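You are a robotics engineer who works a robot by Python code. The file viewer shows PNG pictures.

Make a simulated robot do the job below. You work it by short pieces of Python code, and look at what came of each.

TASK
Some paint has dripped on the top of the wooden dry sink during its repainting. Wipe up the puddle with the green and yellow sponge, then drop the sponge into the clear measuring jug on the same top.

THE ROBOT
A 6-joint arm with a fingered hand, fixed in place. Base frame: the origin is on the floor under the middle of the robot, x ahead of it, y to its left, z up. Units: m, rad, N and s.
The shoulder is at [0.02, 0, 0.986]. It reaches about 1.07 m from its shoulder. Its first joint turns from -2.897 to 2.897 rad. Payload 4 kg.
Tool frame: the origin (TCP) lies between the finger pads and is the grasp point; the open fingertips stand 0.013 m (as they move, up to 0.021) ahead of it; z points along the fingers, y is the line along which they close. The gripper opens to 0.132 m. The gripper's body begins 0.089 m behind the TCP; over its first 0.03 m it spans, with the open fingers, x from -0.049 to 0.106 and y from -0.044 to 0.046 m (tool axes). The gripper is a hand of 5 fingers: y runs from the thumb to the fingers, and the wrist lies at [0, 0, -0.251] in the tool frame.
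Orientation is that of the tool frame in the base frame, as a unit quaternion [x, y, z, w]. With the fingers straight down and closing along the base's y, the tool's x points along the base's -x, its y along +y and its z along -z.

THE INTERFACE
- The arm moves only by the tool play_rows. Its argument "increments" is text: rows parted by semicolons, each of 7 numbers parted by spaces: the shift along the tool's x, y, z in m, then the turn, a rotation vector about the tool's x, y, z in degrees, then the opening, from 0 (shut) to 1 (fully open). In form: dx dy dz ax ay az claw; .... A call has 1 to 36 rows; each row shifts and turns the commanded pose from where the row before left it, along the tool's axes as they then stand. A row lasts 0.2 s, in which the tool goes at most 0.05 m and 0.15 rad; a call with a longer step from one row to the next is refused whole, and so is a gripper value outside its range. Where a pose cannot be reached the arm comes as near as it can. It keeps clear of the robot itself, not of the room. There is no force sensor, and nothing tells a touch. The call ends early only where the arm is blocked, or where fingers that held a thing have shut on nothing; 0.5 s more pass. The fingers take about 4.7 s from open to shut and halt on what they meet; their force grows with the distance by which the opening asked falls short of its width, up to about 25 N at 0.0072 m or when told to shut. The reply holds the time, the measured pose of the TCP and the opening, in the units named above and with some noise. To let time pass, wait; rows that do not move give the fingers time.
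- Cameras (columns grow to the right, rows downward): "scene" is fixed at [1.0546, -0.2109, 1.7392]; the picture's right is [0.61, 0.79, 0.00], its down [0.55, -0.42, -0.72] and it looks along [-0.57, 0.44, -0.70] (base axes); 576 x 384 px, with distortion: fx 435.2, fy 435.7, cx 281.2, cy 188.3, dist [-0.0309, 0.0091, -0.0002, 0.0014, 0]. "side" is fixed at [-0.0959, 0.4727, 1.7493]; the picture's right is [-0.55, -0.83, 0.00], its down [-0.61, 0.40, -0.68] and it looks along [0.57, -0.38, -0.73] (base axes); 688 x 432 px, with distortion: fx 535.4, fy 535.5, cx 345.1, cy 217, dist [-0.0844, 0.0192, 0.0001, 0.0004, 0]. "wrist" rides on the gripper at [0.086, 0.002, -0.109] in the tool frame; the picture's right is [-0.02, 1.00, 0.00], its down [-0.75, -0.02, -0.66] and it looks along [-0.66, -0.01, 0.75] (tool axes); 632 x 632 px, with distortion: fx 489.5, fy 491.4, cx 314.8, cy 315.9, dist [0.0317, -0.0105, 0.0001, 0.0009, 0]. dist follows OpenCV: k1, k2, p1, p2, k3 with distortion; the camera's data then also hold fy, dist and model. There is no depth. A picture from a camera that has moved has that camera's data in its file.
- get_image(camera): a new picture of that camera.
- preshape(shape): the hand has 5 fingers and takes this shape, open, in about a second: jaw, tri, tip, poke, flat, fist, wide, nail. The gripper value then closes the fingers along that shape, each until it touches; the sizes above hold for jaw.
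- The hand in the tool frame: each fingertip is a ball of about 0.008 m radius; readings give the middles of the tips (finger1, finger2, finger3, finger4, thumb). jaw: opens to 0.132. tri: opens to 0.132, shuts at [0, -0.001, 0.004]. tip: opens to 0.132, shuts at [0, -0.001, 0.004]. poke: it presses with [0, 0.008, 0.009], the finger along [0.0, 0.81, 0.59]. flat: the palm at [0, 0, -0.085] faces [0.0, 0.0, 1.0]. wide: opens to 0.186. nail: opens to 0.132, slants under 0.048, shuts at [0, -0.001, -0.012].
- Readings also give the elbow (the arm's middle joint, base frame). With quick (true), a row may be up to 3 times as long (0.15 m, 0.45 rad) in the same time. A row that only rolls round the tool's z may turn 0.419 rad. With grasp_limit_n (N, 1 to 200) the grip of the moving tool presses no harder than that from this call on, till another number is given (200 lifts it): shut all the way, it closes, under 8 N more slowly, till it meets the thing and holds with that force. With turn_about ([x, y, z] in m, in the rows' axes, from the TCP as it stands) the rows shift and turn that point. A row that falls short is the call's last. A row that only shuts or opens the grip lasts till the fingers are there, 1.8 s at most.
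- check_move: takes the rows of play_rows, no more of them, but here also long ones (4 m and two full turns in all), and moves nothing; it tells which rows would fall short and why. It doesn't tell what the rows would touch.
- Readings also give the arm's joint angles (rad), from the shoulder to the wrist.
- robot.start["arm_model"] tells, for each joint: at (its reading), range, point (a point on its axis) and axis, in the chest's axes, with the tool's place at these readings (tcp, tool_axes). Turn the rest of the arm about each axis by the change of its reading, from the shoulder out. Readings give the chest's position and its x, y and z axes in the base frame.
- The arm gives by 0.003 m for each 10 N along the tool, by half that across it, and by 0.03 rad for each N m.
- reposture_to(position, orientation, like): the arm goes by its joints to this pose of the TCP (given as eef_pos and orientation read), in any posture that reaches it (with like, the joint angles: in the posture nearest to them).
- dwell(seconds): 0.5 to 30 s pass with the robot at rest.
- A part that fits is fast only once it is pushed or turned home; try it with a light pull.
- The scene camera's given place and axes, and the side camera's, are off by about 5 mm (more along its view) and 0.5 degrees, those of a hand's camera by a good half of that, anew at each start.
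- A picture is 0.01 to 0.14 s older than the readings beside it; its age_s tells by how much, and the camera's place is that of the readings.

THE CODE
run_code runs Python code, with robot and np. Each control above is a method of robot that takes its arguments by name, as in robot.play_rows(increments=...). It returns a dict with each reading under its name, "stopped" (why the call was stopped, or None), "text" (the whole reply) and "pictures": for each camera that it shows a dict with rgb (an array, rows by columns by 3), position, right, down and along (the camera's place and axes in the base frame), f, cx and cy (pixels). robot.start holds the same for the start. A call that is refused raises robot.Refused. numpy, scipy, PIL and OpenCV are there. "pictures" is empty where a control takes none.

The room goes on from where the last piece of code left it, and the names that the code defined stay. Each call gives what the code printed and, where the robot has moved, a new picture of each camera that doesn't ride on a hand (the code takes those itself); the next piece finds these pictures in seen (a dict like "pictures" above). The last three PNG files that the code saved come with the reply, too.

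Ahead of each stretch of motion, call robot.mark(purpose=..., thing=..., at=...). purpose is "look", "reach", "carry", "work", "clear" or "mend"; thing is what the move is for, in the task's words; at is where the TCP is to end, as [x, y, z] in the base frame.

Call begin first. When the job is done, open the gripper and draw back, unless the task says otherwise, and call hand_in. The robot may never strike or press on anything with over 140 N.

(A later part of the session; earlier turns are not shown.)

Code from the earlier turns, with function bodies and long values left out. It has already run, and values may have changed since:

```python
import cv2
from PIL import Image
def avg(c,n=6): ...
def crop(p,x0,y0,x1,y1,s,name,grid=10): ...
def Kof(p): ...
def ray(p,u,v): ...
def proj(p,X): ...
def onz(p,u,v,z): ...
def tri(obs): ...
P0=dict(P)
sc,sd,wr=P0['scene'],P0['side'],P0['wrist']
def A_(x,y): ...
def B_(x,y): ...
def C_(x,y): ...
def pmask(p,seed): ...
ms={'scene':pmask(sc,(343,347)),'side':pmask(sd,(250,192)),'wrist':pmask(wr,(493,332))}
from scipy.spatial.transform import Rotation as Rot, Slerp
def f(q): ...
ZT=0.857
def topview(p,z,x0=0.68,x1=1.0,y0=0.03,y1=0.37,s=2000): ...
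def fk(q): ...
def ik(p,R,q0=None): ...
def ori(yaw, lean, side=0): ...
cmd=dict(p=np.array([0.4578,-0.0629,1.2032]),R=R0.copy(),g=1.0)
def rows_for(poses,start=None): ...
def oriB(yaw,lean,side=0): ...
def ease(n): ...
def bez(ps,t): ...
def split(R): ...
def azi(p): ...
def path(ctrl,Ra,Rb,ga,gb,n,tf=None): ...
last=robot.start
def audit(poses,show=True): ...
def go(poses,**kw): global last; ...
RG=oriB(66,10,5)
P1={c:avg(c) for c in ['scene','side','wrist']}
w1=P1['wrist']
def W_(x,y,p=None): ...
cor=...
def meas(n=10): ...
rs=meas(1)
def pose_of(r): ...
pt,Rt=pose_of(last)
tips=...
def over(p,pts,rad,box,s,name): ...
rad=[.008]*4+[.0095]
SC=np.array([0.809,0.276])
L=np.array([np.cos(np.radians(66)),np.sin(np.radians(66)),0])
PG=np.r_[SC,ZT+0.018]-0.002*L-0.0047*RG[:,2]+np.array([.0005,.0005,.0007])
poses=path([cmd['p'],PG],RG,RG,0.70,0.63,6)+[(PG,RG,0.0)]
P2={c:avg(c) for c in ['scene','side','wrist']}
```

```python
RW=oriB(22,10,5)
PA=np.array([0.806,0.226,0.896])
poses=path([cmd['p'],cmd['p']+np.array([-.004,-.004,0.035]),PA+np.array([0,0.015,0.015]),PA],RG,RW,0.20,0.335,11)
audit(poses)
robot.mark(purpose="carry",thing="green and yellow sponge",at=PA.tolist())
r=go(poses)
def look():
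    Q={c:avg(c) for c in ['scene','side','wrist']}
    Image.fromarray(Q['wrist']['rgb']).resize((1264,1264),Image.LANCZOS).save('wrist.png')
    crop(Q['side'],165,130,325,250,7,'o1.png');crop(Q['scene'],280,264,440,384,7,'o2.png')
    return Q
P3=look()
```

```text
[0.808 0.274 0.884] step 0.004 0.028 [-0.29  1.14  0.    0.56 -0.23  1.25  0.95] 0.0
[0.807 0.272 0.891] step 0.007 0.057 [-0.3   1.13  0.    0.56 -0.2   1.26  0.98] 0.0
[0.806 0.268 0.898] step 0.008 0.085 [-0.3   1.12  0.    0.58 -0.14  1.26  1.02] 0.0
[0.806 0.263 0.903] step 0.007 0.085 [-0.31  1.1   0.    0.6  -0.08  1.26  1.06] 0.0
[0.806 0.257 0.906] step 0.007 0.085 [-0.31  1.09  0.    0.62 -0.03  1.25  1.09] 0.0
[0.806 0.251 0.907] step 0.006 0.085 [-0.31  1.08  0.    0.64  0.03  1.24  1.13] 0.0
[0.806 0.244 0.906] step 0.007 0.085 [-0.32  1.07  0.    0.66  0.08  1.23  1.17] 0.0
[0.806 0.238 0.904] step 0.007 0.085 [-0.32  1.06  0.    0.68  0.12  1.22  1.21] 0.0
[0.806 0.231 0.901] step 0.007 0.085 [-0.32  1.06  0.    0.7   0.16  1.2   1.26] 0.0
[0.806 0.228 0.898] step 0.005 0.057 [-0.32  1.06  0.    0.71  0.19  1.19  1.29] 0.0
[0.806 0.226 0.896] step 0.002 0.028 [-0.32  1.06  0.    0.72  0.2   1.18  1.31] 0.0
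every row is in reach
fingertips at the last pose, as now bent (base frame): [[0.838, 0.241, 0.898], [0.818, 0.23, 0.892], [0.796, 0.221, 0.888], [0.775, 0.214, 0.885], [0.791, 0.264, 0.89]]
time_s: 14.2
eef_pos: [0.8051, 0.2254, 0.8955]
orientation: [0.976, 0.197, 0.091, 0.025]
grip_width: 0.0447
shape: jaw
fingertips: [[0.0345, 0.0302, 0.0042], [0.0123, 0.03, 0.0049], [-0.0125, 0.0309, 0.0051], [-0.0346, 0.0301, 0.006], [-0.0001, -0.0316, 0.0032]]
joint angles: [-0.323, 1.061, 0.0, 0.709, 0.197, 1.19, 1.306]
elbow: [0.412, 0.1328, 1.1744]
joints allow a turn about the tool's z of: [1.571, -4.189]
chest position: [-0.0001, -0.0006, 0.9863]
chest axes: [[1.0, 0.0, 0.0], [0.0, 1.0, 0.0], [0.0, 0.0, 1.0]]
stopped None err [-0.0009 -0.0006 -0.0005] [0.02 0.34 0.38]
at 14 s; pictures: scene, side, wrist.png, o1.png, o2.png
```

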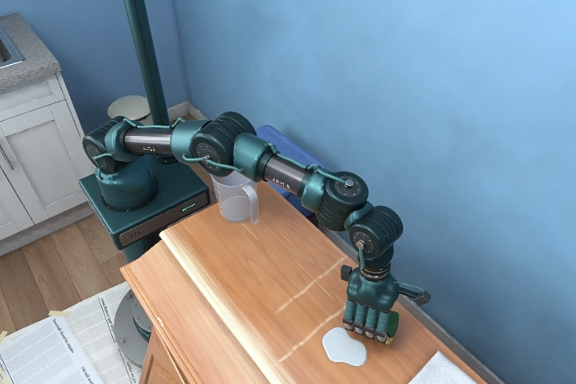

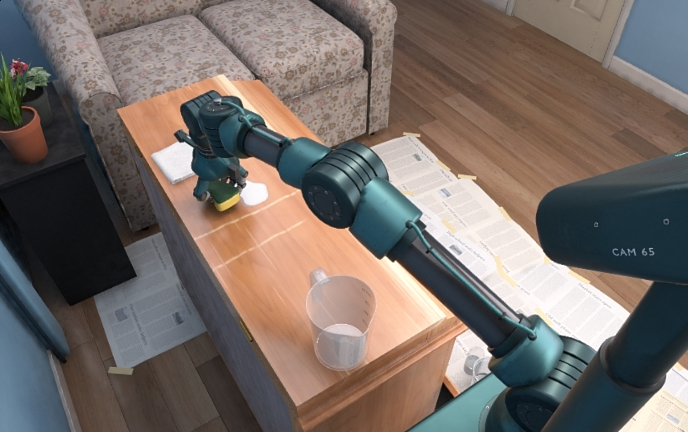

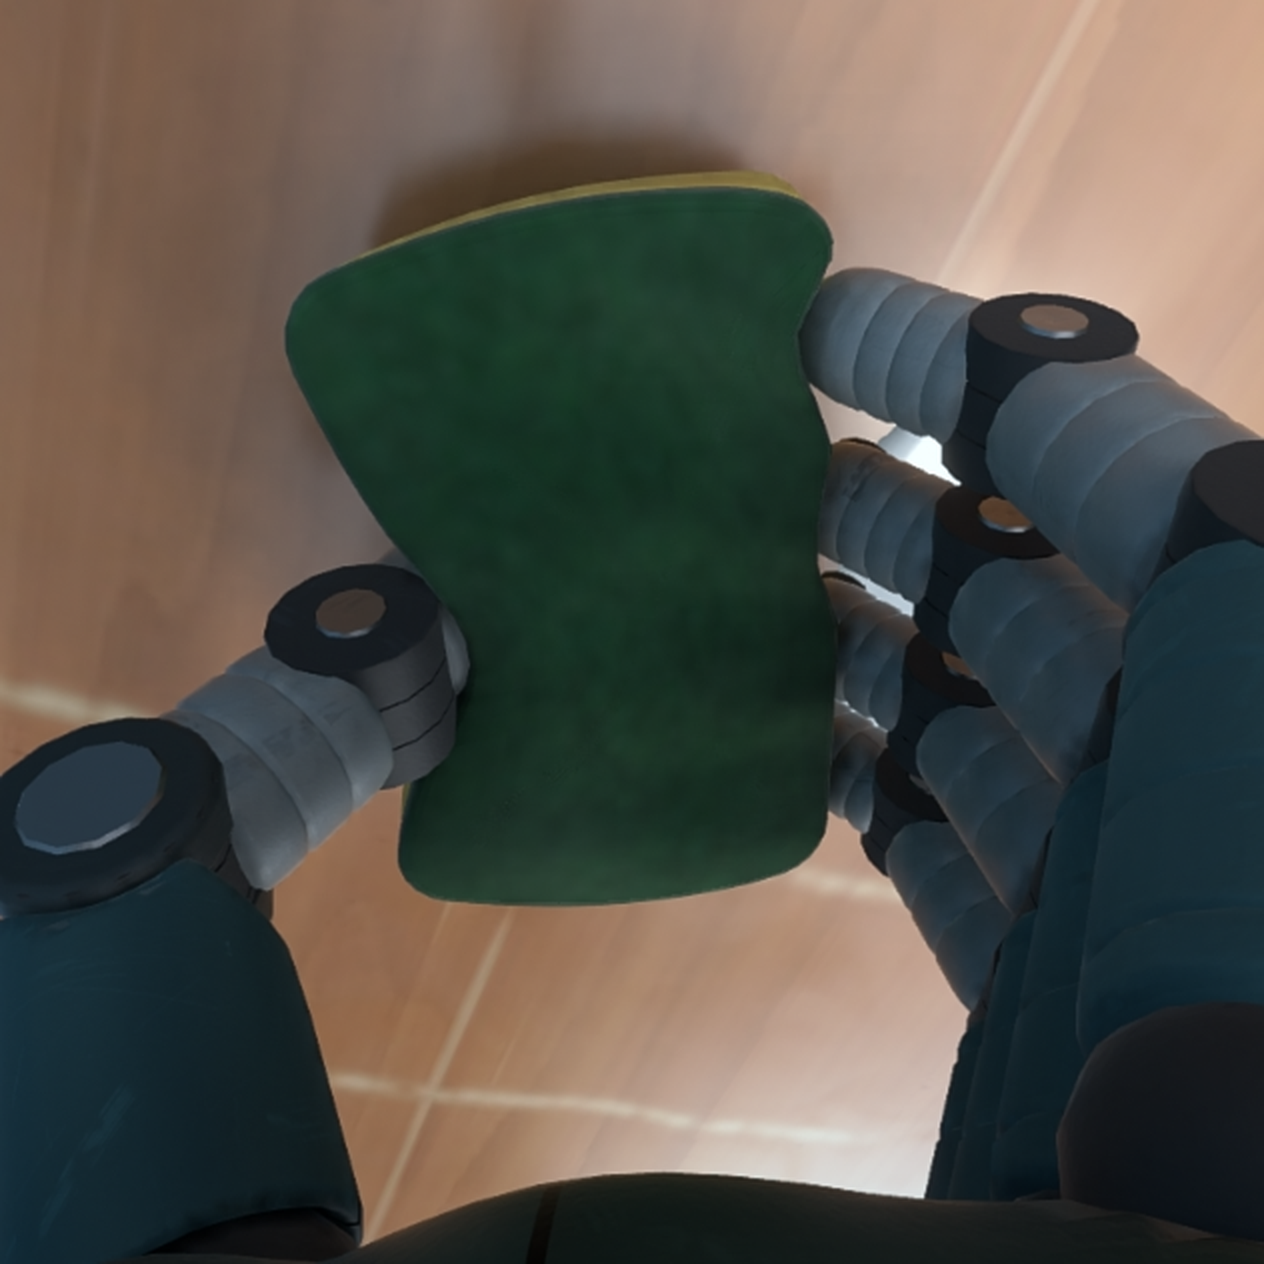

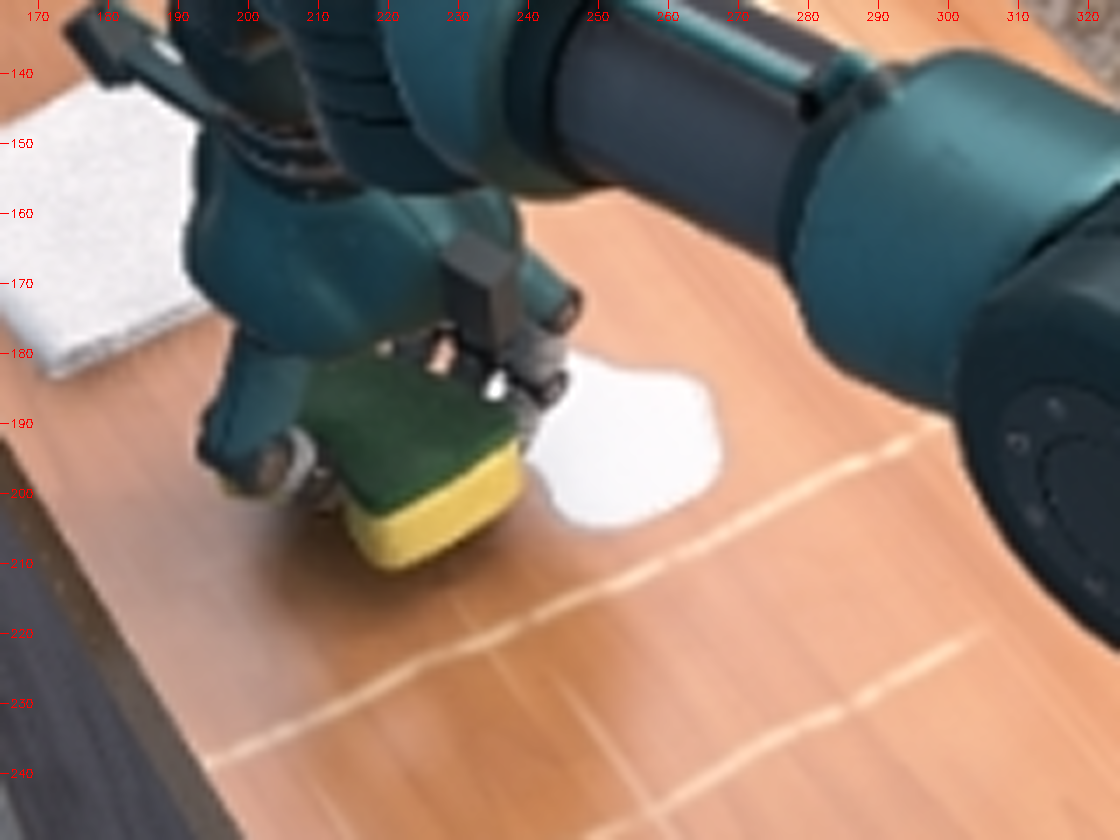

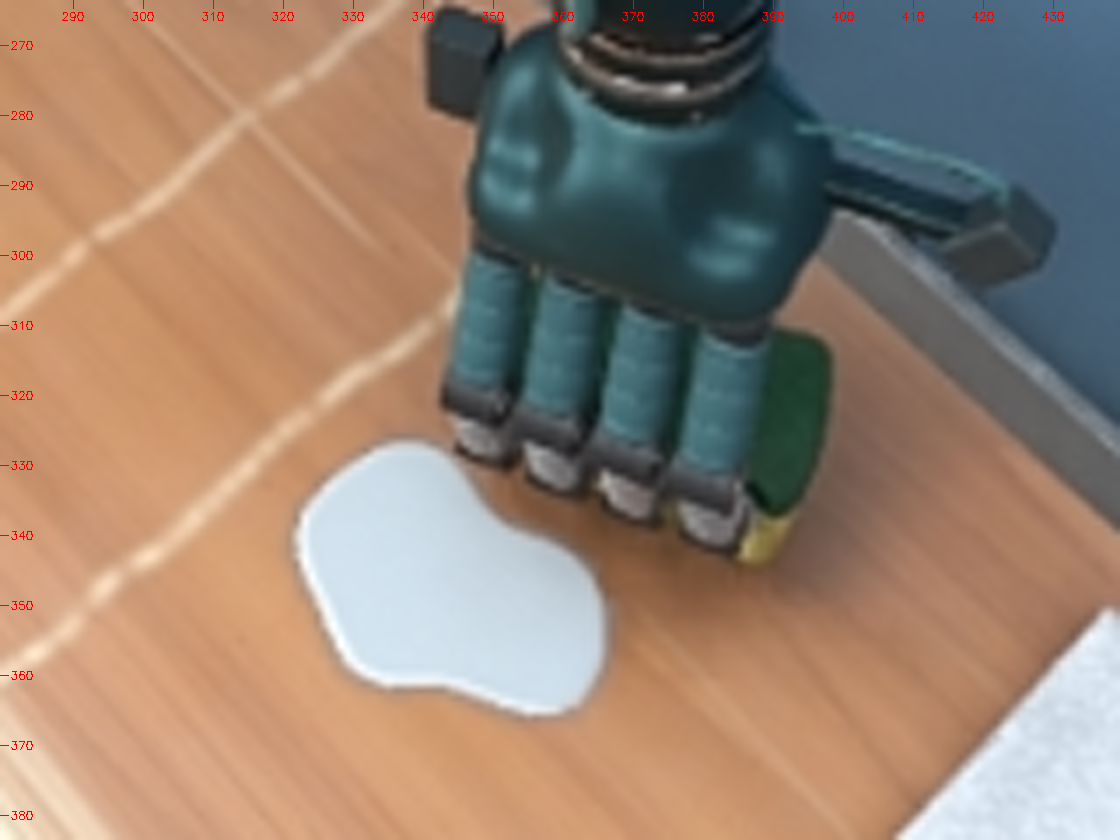

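```python
def fix(Q):
    Q={k:dict(v) for k,v in Q.items()}
    Q['wrist']['position']=Q['wrist']['position']-0.0023*Q['wrist']['right']+0.0004*Q['wrist']['down']
    Q['side']['cx']-=1.3;Q['side']['cy']+=0.3;Q['scene']['cx']+=0.5;Q['scene']['cy']-=1.2
    return Q
F=fix(P3)
S_=lambda x,y:(F['side'],165+x/7-.5,130+y/7-.5)
N_=lambda x,y:(F['scene'],280+x/7-.5,264+y/7-.5)
V_=lambda x,y:W_(x,y,F['wrist'])
a=tri([S_(378,512),V_(410,890)]);b=tri([S_(516,432),V_(818,855)]);c=tri([N_(775,508),V_(820,215)]);d=tri([N_(826,342),V_(295,305)])
for n,x in zip(['near thumb','near fing','far fing','far thumb'],[a,b,c,d]): print(n,x[0].round(4),x[1])
def below(X,o):
    oo,dd=ray(*o); t=np.dot(X[:2]-oo[:2],dd[:2])/np.dot(dd[:2],dd[:2]); return (oo+t*dd).round(4)
print(below(a[0],S_(390,572)),below(b[0],S_(521,492)),below(c[0],N_(755,565)))
F0=fix(P0)
for k,m in ms.items():
    cc=cv2.findContours(m.astype(np.uint8),cv2.RETR_EXTERNAL,cv2.CHAIN_APPROX_NONE)[0][0][:,0]
    W=np.array([onz(F0[k],u,v,ZT+.001) for u,v in cc]); print(k,W.min(0),W.max(0))
```

```text
near thumb [0.7535 0.245  0.9079] [0.0002, 0.0002]
near fing [0.7718 0.1867 0.9001] [0.0027, 0.0027]
far fing [0.855  0.2264 0.8998] [0.0027, 0.0027]
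far thumb [0.8265 0.2787 0.8994] [0.0019, 0.0019]
[0.7536 0.2456 0.8807] [0.7732 0.1908 0.8706] [0.8528 0.2254 0.8652]
scene [0.75161792 0.11053846 0.858     ] [0.84862626 0.1868529  0.858     ]
side [0.75305931 0.11515876 0.858     ] [0.84469067 0.18560752 0.858     ]
wrist [0.75438438 0.10917446 0.858     ] [0.85115782 0.1867335  0.858     ]
at 14 s; pictures: none, as the robot has not moved
```

```python
from scipy.interpolate import splprep, splev
def poly(pts,step,R,g):
    pts=np.array([cmd['p']]+list(pts),float); s=np.r_[0,np.cumsum(np.linalg.norm(np.diff(pts,axis=0),axis=1))]
    n=int(np.ceil(s[-1]/step))+2
    return [(np.array([np.interp(t*s[-1],s,pts[:,k]) for k in range(3)]),R,g) for t in ease(n)]
ZW=0.8772; GW=0.335
poses=poly([[0.795,0.225,0.882],[0.790,0.217,ZW],[0.787,0.19,ZW],[0.787,0.075,ZW]],0.010,RW,GW)
audit(poses,False)
robot.mark(purpose="work",thing="puddle of paint",at=poses[-1][0].tolist())
r=go(poses)
P4=look()
```

```text
every row is in reach
fingertips at the last pose, as now bent (base frame): [[0.831, 0.063, 0.88], [0.81, 0.053, 0.877], [0.788, 0.044, 0.872], [0.767, 0.036, 0.868], [0.778, 0.098, 0.874]]
time_s: 18.9
eef_pos: [0.7872, 0.0751, 0.8783]
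orientation: [0.976, 0.196, 0.092, 0.025]
grip_width: 0.0434
shape: jaw
fingertips: [[0.0355, 0.0288, 0.0052], [0.0119, 0.0297, 0.0055], [-0.0117, 0.0286, 0.006], [-0.0349, 0.0282, 0.0055], [-0.0003, -0.0345, 0.0043]]
joint angles: [-0.115, 0.902, 0.0, 1.096, 0.061, 0.953, 1.239]
elbow: [0.3978, 0.0459, 1.2325]
joints allow a turn about the tool's z of: [1.745, -4.189]
chest position: [-0.0001, -0.0006, 0.9863]
chest axes: [[1.0, 0.0, 0.0], [0.0, 1.0, 0.0], [0.0, 0.0, 1.0]]
stopped None err [0.0002 0.0001 0.0011] [0.05 0.22 0.28]
at 19 s; pictures: scene, side, wrist.png, o1.png, o2.png
```

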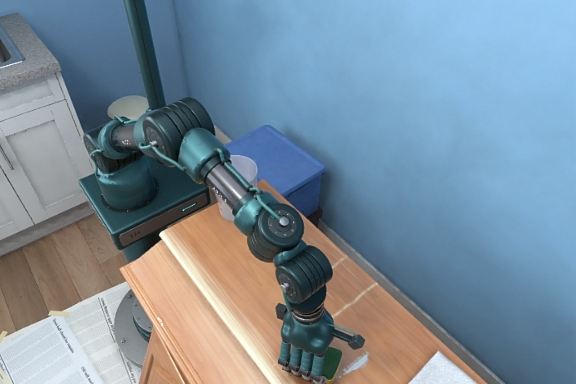

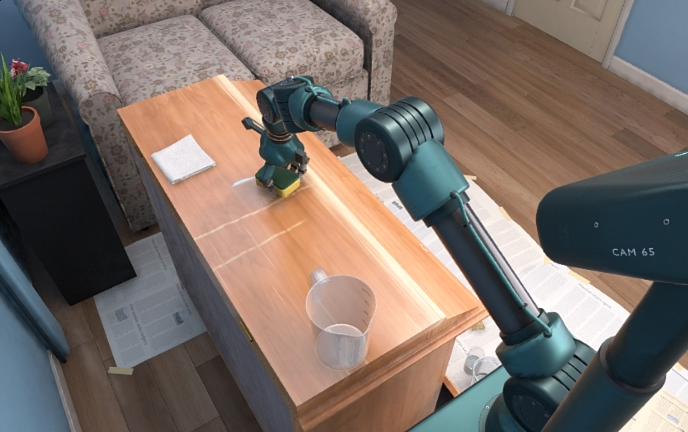

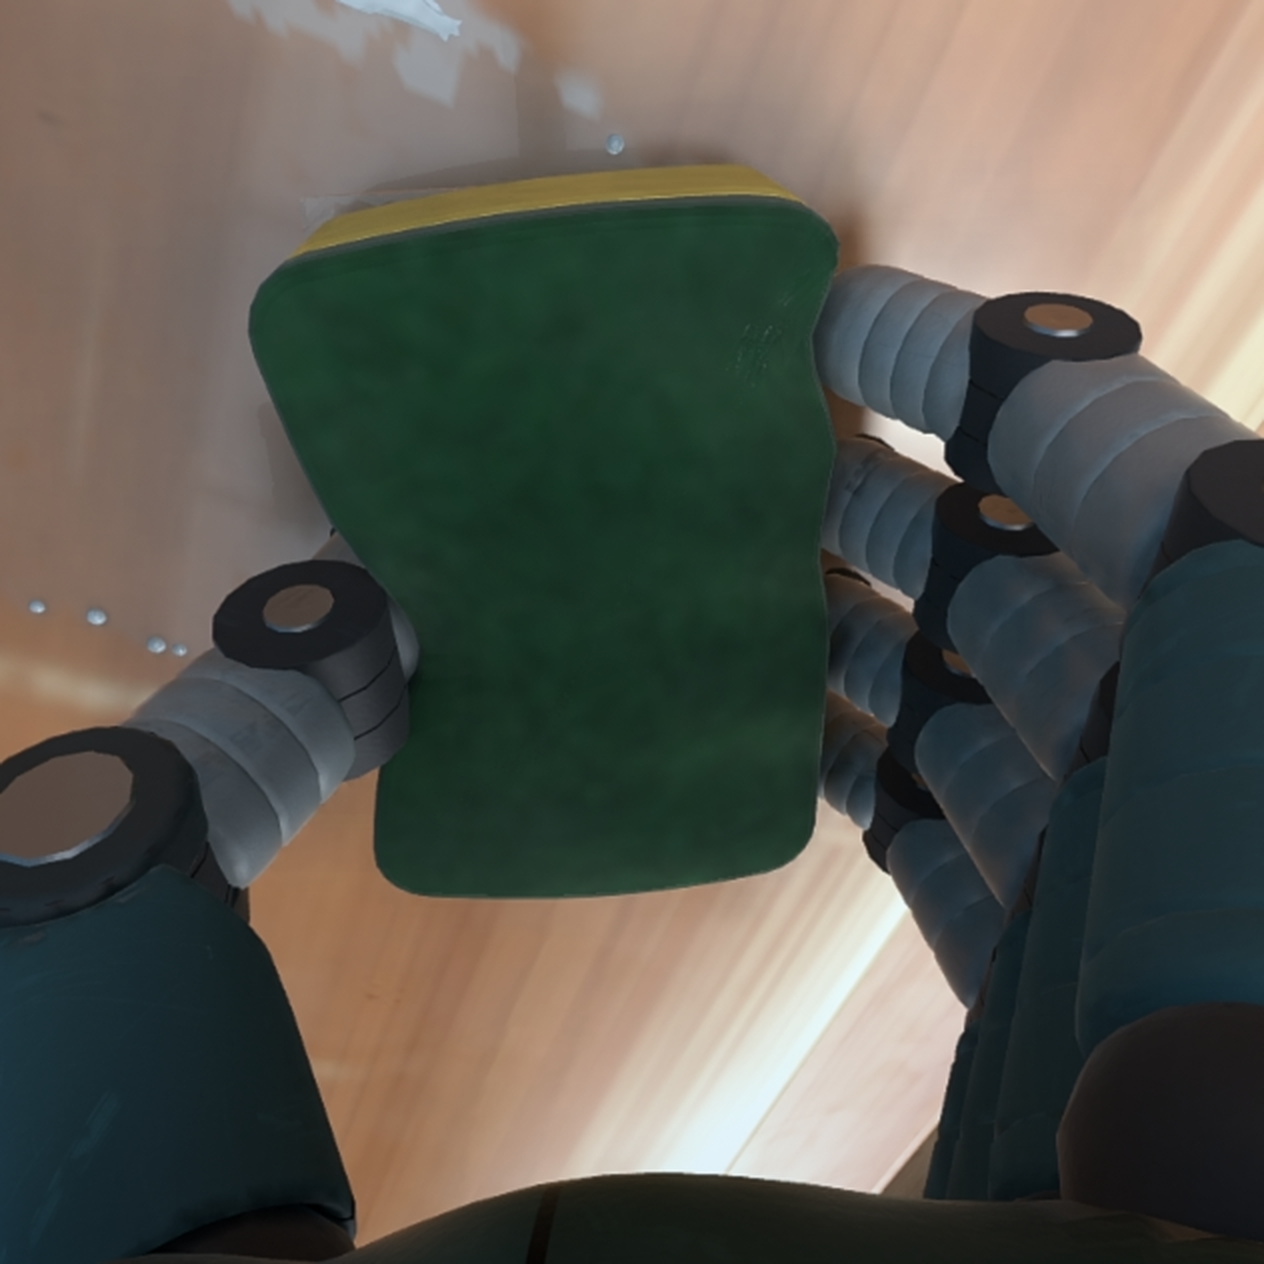

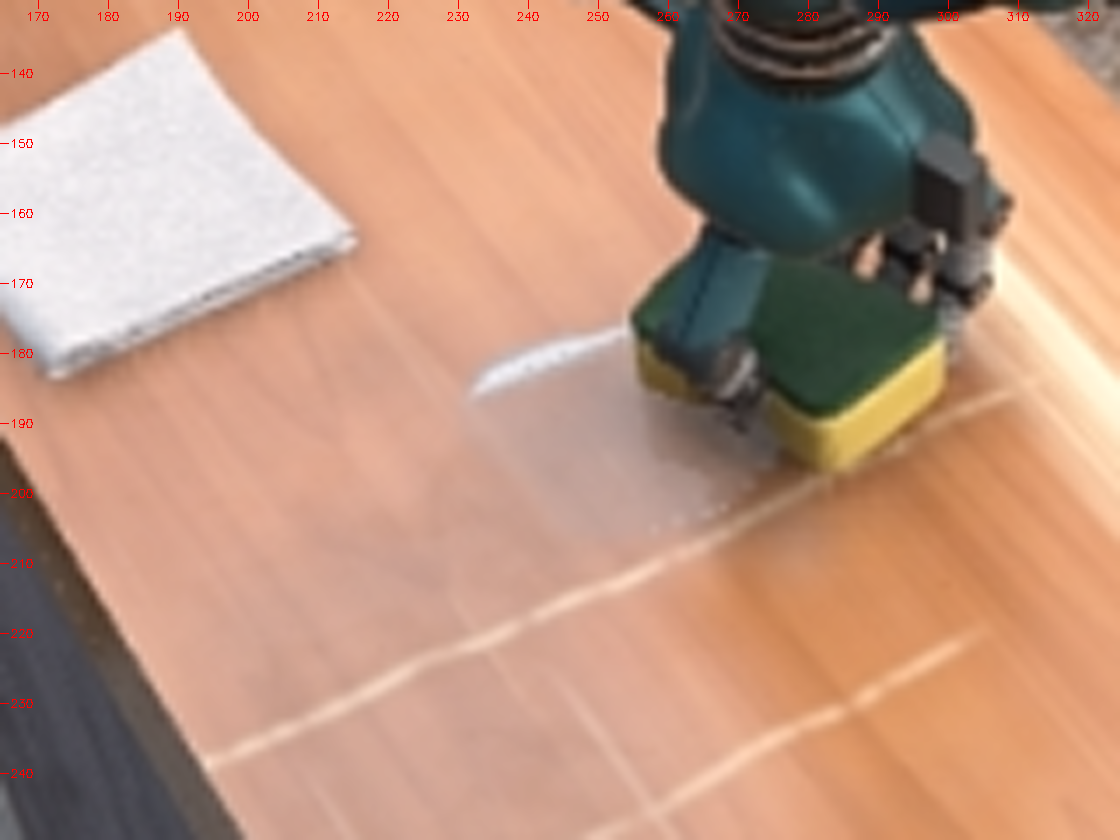

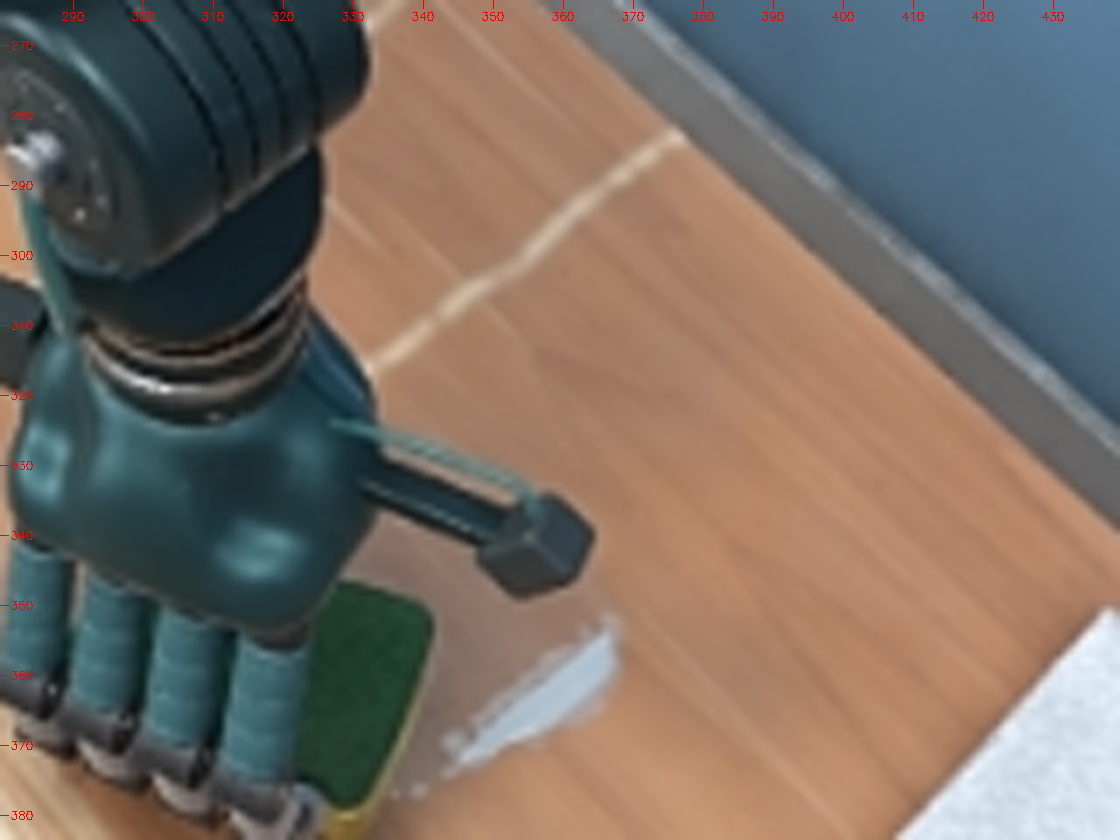

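```python
def maps(Q,name='m.png'):
    F=fix(Q); kw=dict(x0=0.66,x1=0.94,y0=-0.01,y1=0.30,s=2000)
    top=np.hstack([topview(F[k],ZT+.0005,**kw) for k in ('scene','side','wrist')])
    df=[]
    for k in ('scene','side'):
        p=dict(F[k]); a=np.log(F[k]['rgb']+5.)-np.log(F0[k]['rgb']+5.); d=a[...,2]-a[...,0]
        p['rgb']=np.repeat(np.clip(128+d*500,0,255).astype(np.uint8)[...,None],3,2); df.append(topview(p,ZT,**kw))
    df.append(topview(fix(P1)['wrist'],ZT,**kw))
    Image.fromarray(np.vstack([top,np.hstack(df)])).save(name)
maps(P4)
F=fix(P4)
for xy in [(37,606),(97,617),(157,645),(180,650),(615,143),(580,92),(450,25)]: print(onz(*W_(*xy,F['wrist']),ZT).round(3))
```

```text
[0.743 0.157 0.857]
[0.744 0.149 0.857]
[0.742 0.14  0.857]
[0.742 0.136 0.857]
[0.836 0.095 0.857]
[0.84  0.101 0.857]
[0.841 0.118 0.857]
at 19 s; pictures: m.png
```

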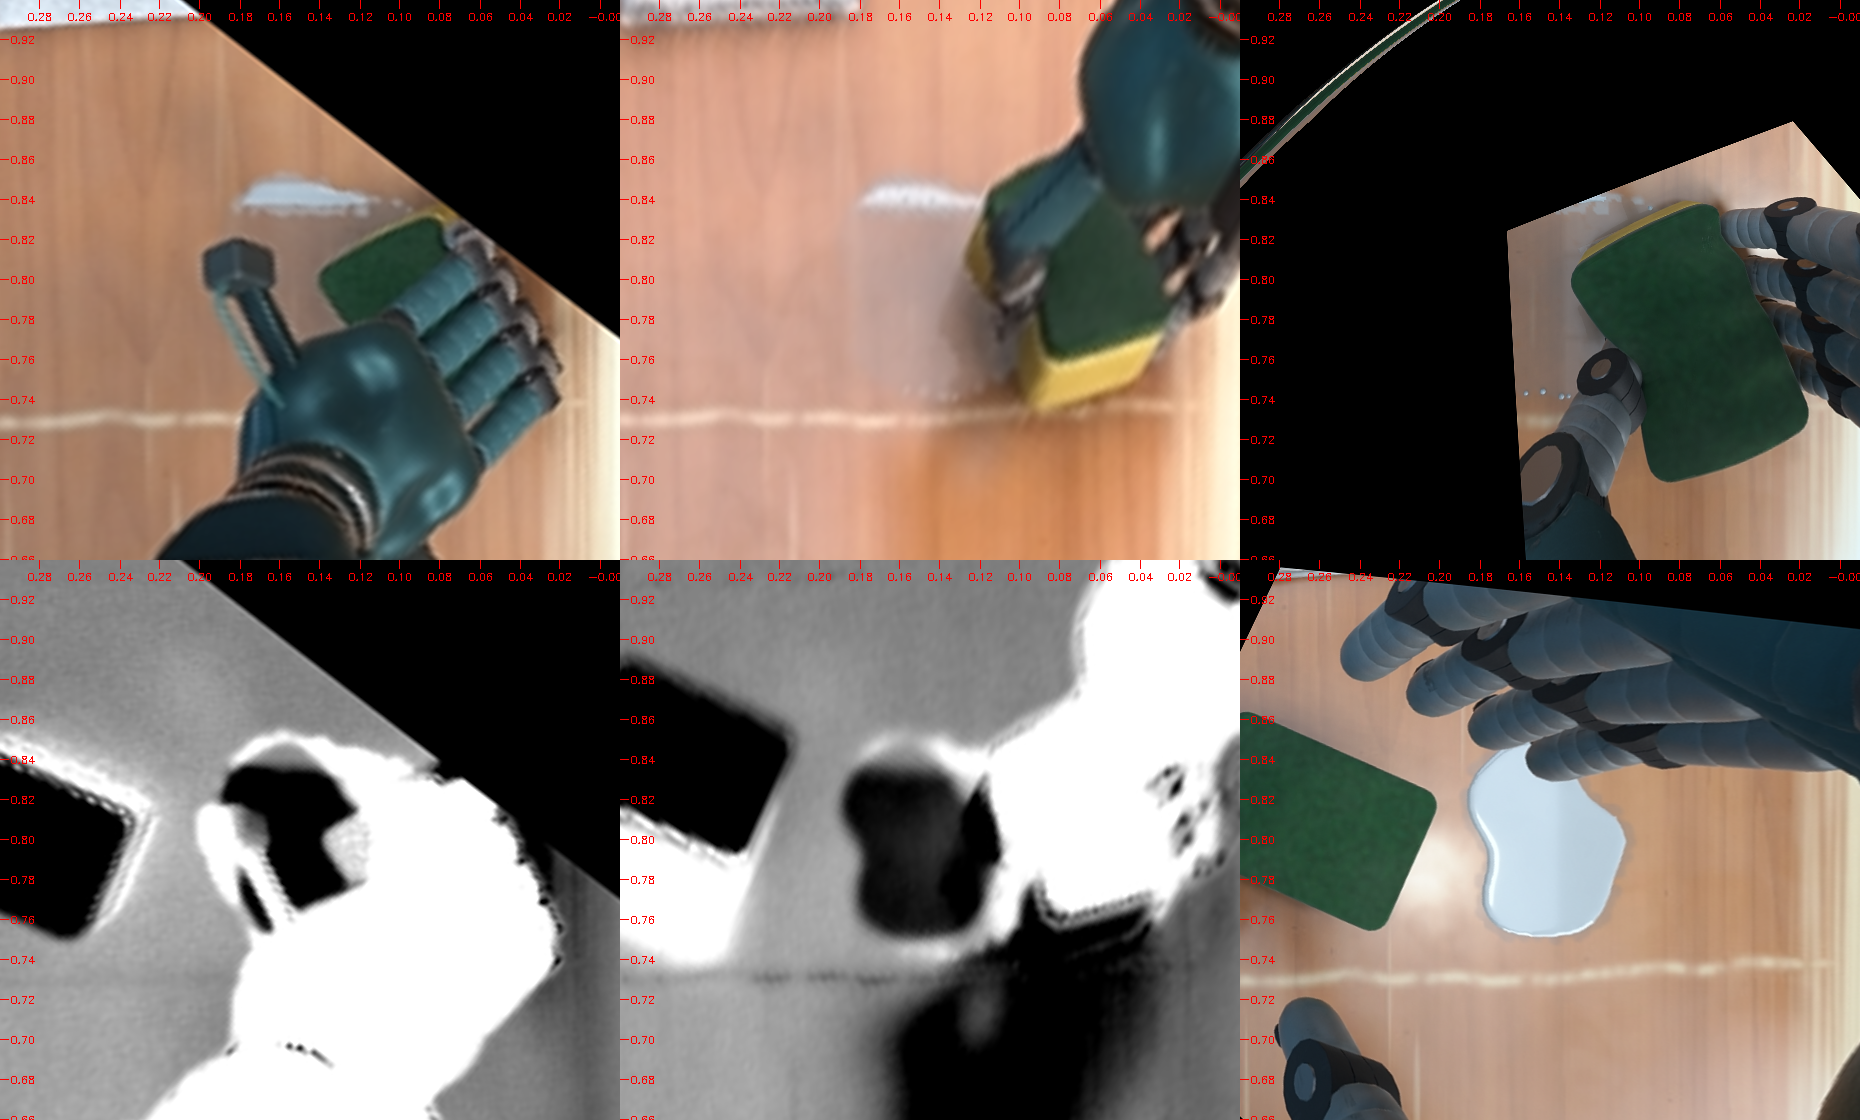

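```python
poses=poly([[0.795,0.064,ZW],[0.812,0.060,ZW],[0.825,0.068,ZW],[0.829,0.085,ZW],[0.829,0.18,ZW],[0.824,0.205,ZW],[0.810,0.222,ZW]],0.010,RW,GW)
audit(poses,False)
robot.mark(purpose="work",thing="puddle of paint",at=poses[-1][0].tolist())
r=go(poses)
P5=look(); maps(P5)
Image.fromarray(P5['wrist']['rgb']).resize((1264,1264),Image.LANCZOS).save('wrist2.png')
```

```text
every row is in reach
fingertips at the last pose, as now bent (base frame): [[0.854, 0.209, 0.88], [0.834, 0.2, 0.875], [0.812, 0.19, 0.871], [0.791, 0.182, 0.868], [0.799, 0.254, 0.87]]
time_s: 24.3
eef_pos: [0.812, 0.2208, 0.878]
orientation: [0.976, 0.193, 0.095, 0.026]
grip_width: 0.0438
shape: jaw
fingertips: [[0.0353, 0.0295, 0.0051], [0.0119, 0.0297, 0.0055], [-0.0117, 0.0286, 0.006], [-0.0353, 0.0291, 0.0038], [0.0002, -0.0353, 0.0036]]
joint angles: [-0.314, 1.079, 0.0, 0.719, 0.187, 1.157, 1.314]
elbow: [0.4194, 0.1296, 1.1679]
joints allow a turn about the tool's z of: [1.571, -4.189]
chest position: [-0.0001, -0.0006, 0.9863]
chest axes: [[1.0, 0.0, 0.0], [0.0, 1.0, 0.0], [0.0, 0.0, 1.0]]
stopped None err [ 0.002  -0.0012  0.0008] [ 0.04 -0.14 -0.06]
at 24 s; pictures: scene, side, o2.png, m.png, wrist2.png
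```

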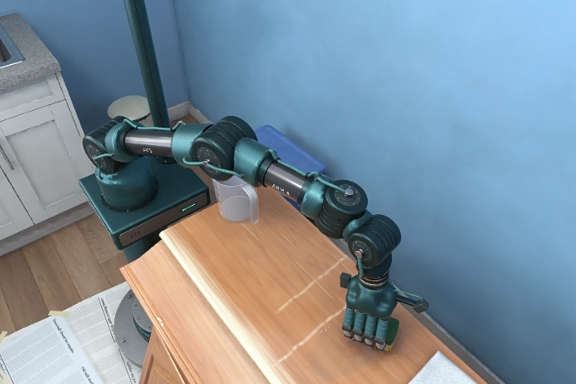

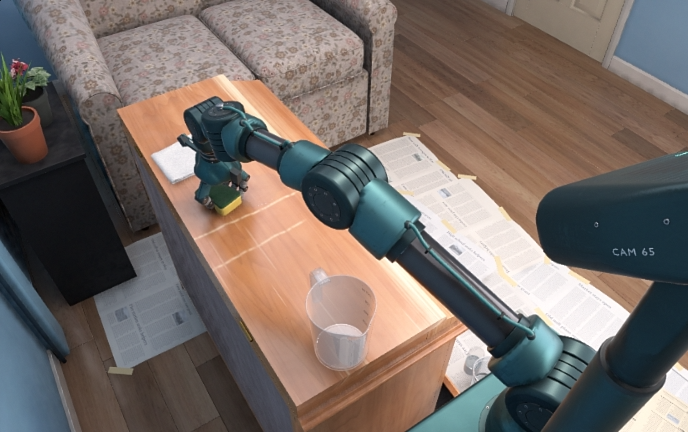

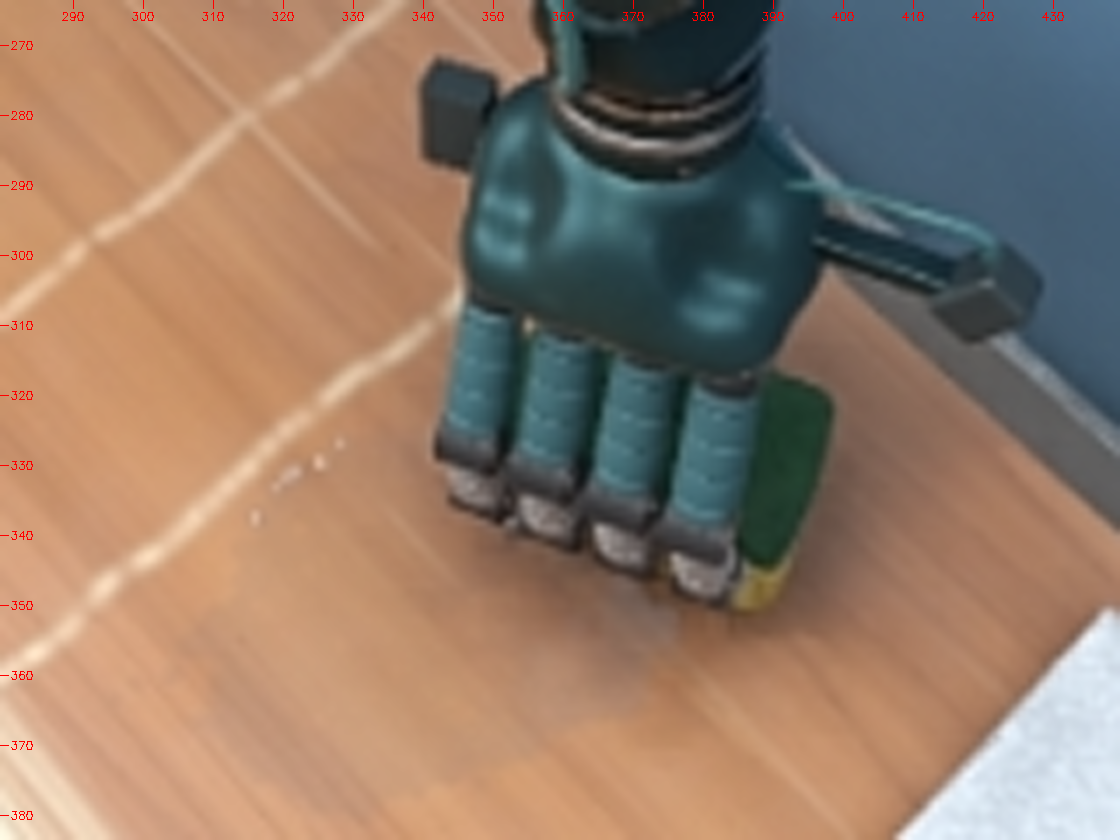

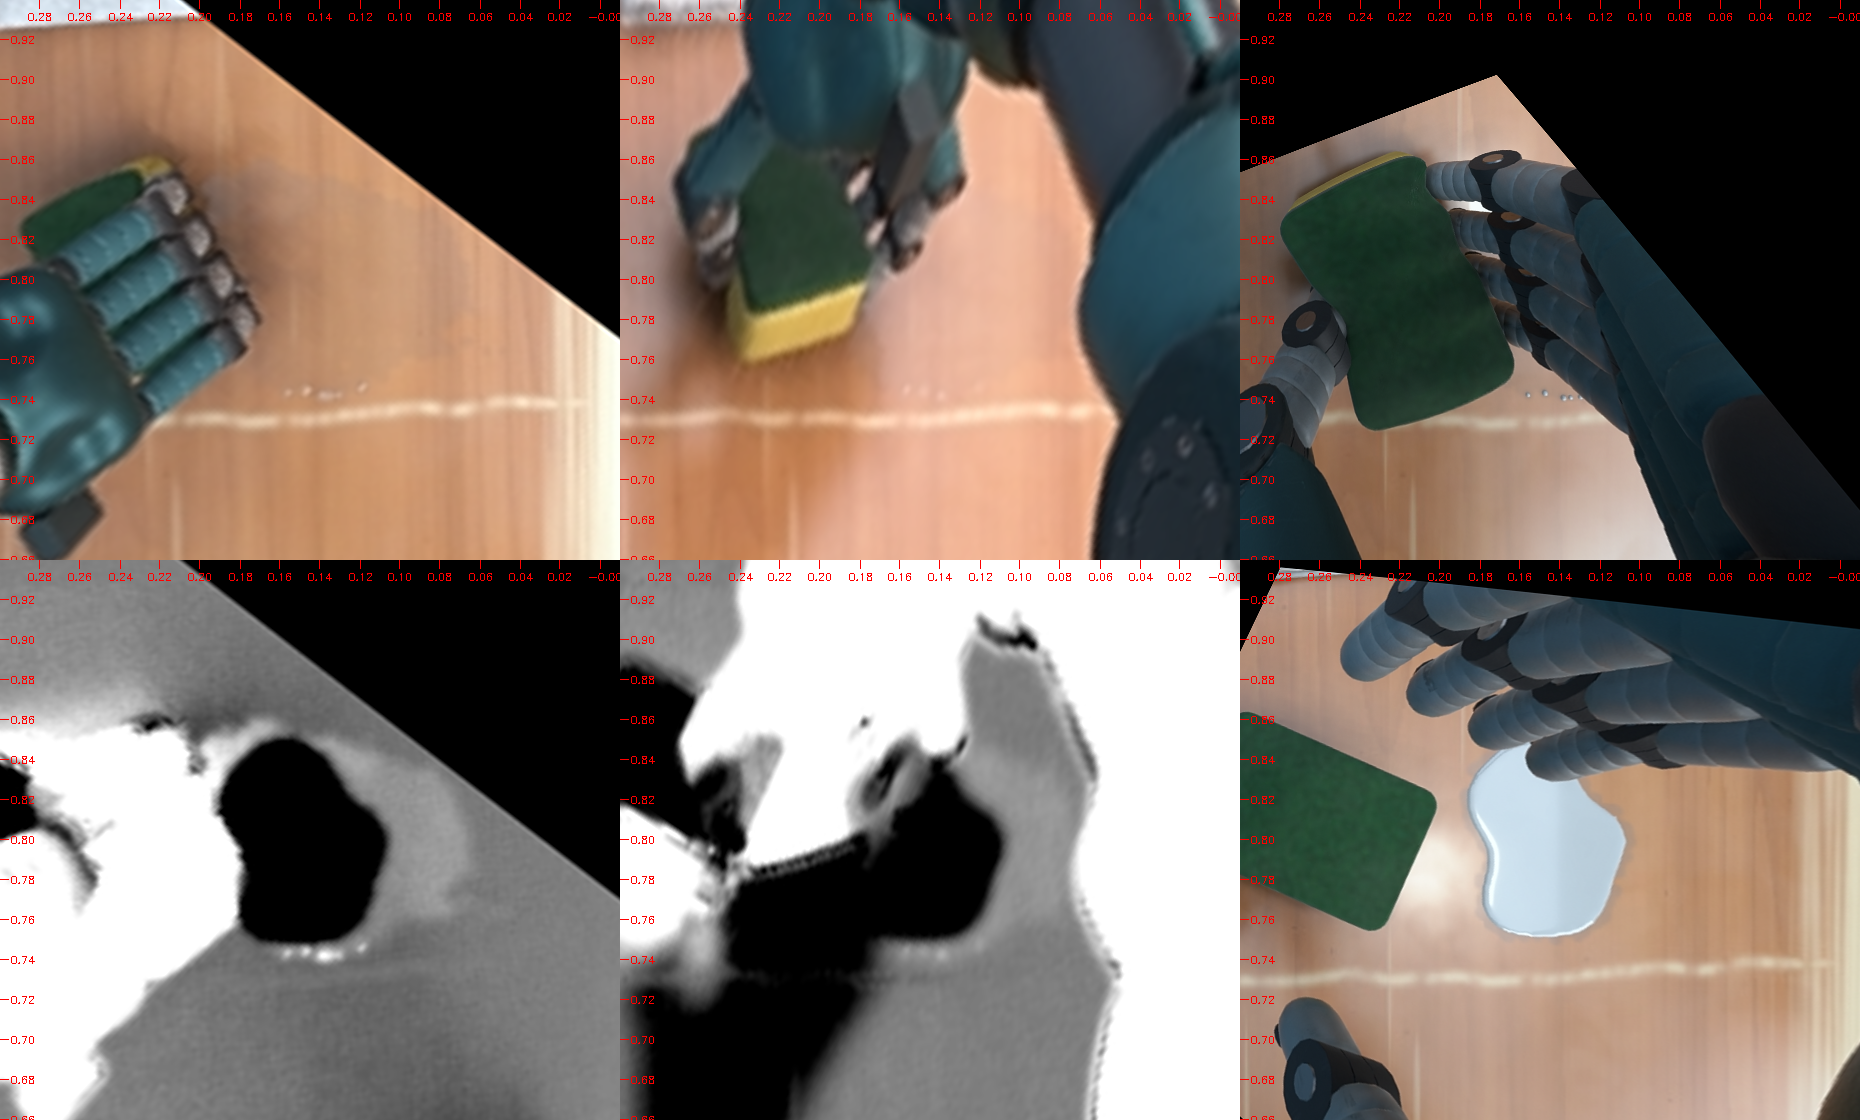

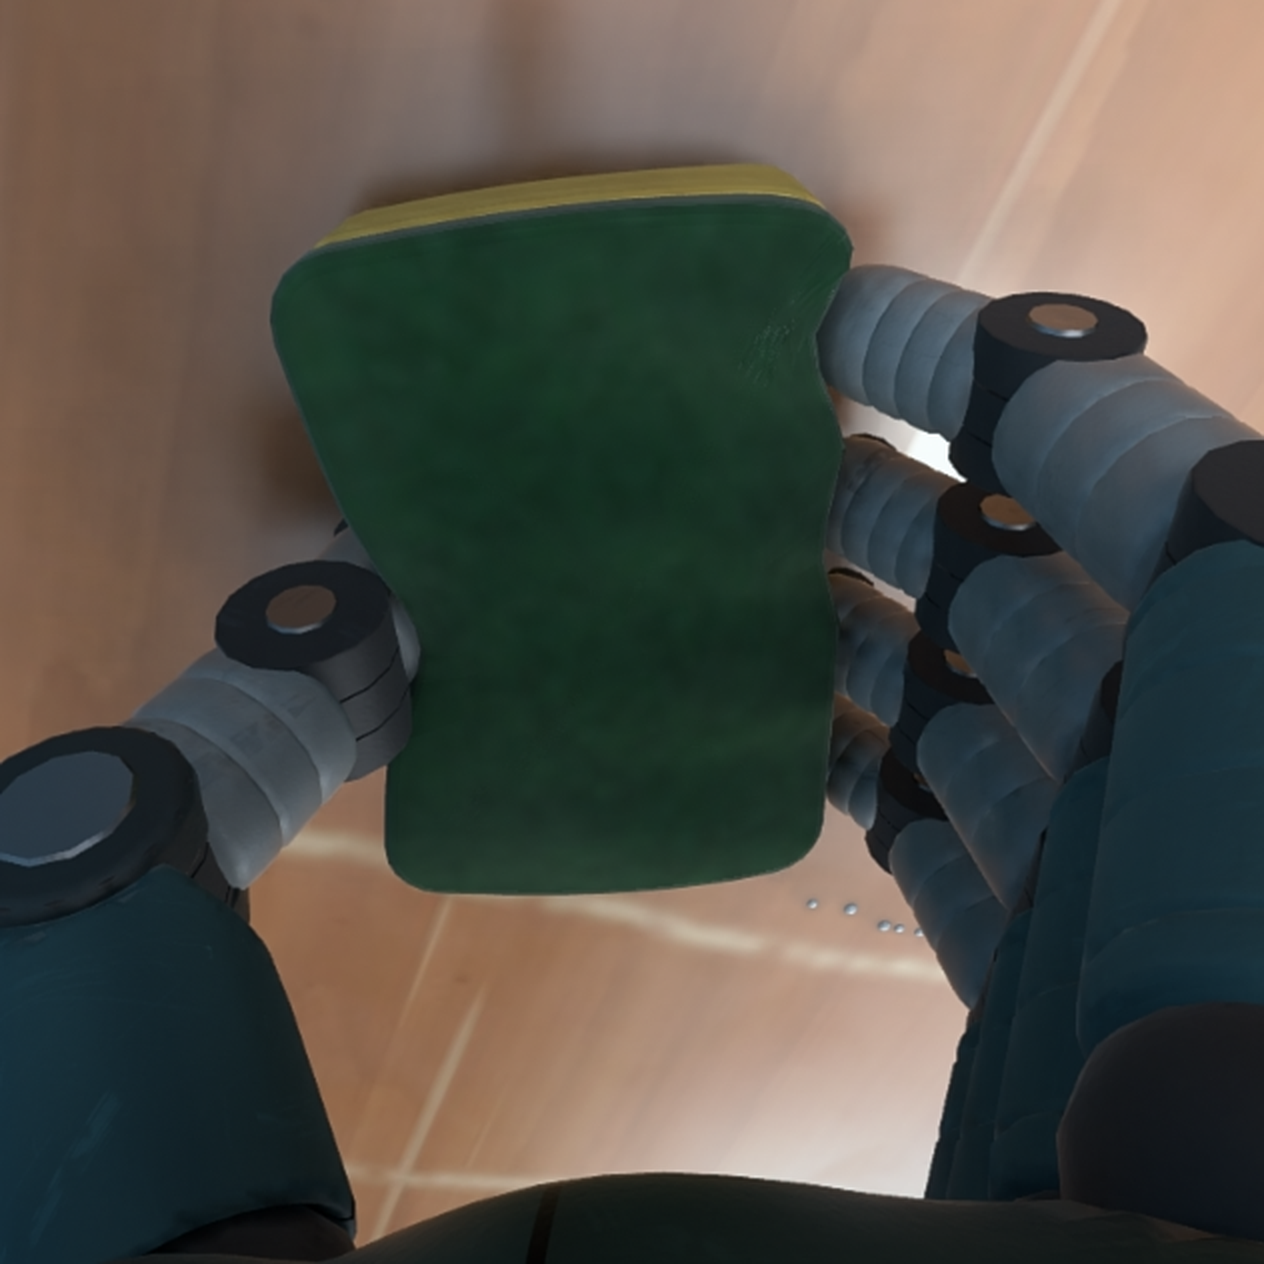

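```python
poses=poly([[0.790,0.222,ZW],[0.770,0.210,ZW],[0.760,0.19,ZW],[0.760,0.10,ZW],[0.765,0.078,ZW],[0.778,0.062,ZW]],0.011,RW,GW)
audit(poses,False)
robot.mark(purpose="work",thing="puddle of paint",at=poses[-1][0].tolist())
r=go(poses)
P6=look(); maps(P6)
Image.fromarray(P6['wrist']['rgb']).resize((1264,1264),Image.LANCZOS).save('wrist2.png')
```

```text
every row is in reach
fingertips at the last pose, as now bent (base frame): [[0.823, 0.048, 0.881], [0.802, 0.039, 0.876], [0.78, 0.03, 0.872], [0.759, 0.021, 0.869], [0.767, 0.094, 0.871]]
time_s: 28.8
eef_pos: [0.779, 0.0614, 0.8779]
orientation: [0.976, 0.194, 0.093, 0.026]
grip_width: 0.0435
shape: jaw
fingertips: [[0.0349, 0.0279, 0.0049], [0.0119, 0.0297, 0.0055], [-0.0117, 0.0286, 0.006], [-0.0346, 0.0281, 0.0041], [0.0002, -0.0353, 0.0036]]
joint angles: [-0.098, 0.878, 0.0, 1.148, 0.054, 0.925, 1.229]
elbow: [0.3916, 0.0361, 1.243]
joints allow a turn about the tool's z of: [1.745, -4.189]
chest position: [-0.0002, -0.0006, 0.9863]
chest axes: [[1.0, 0.0, 0.0001], [0.0, 1.0, 0.0], [-0.0001, 0.0, 1.0]]
stopped None err [ 0.001  -0.0006  0.0007] [-0.02  0.08  0.04]
at 29 s; pictures: scene, side, o2.png, m.png, wrist2.png
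```

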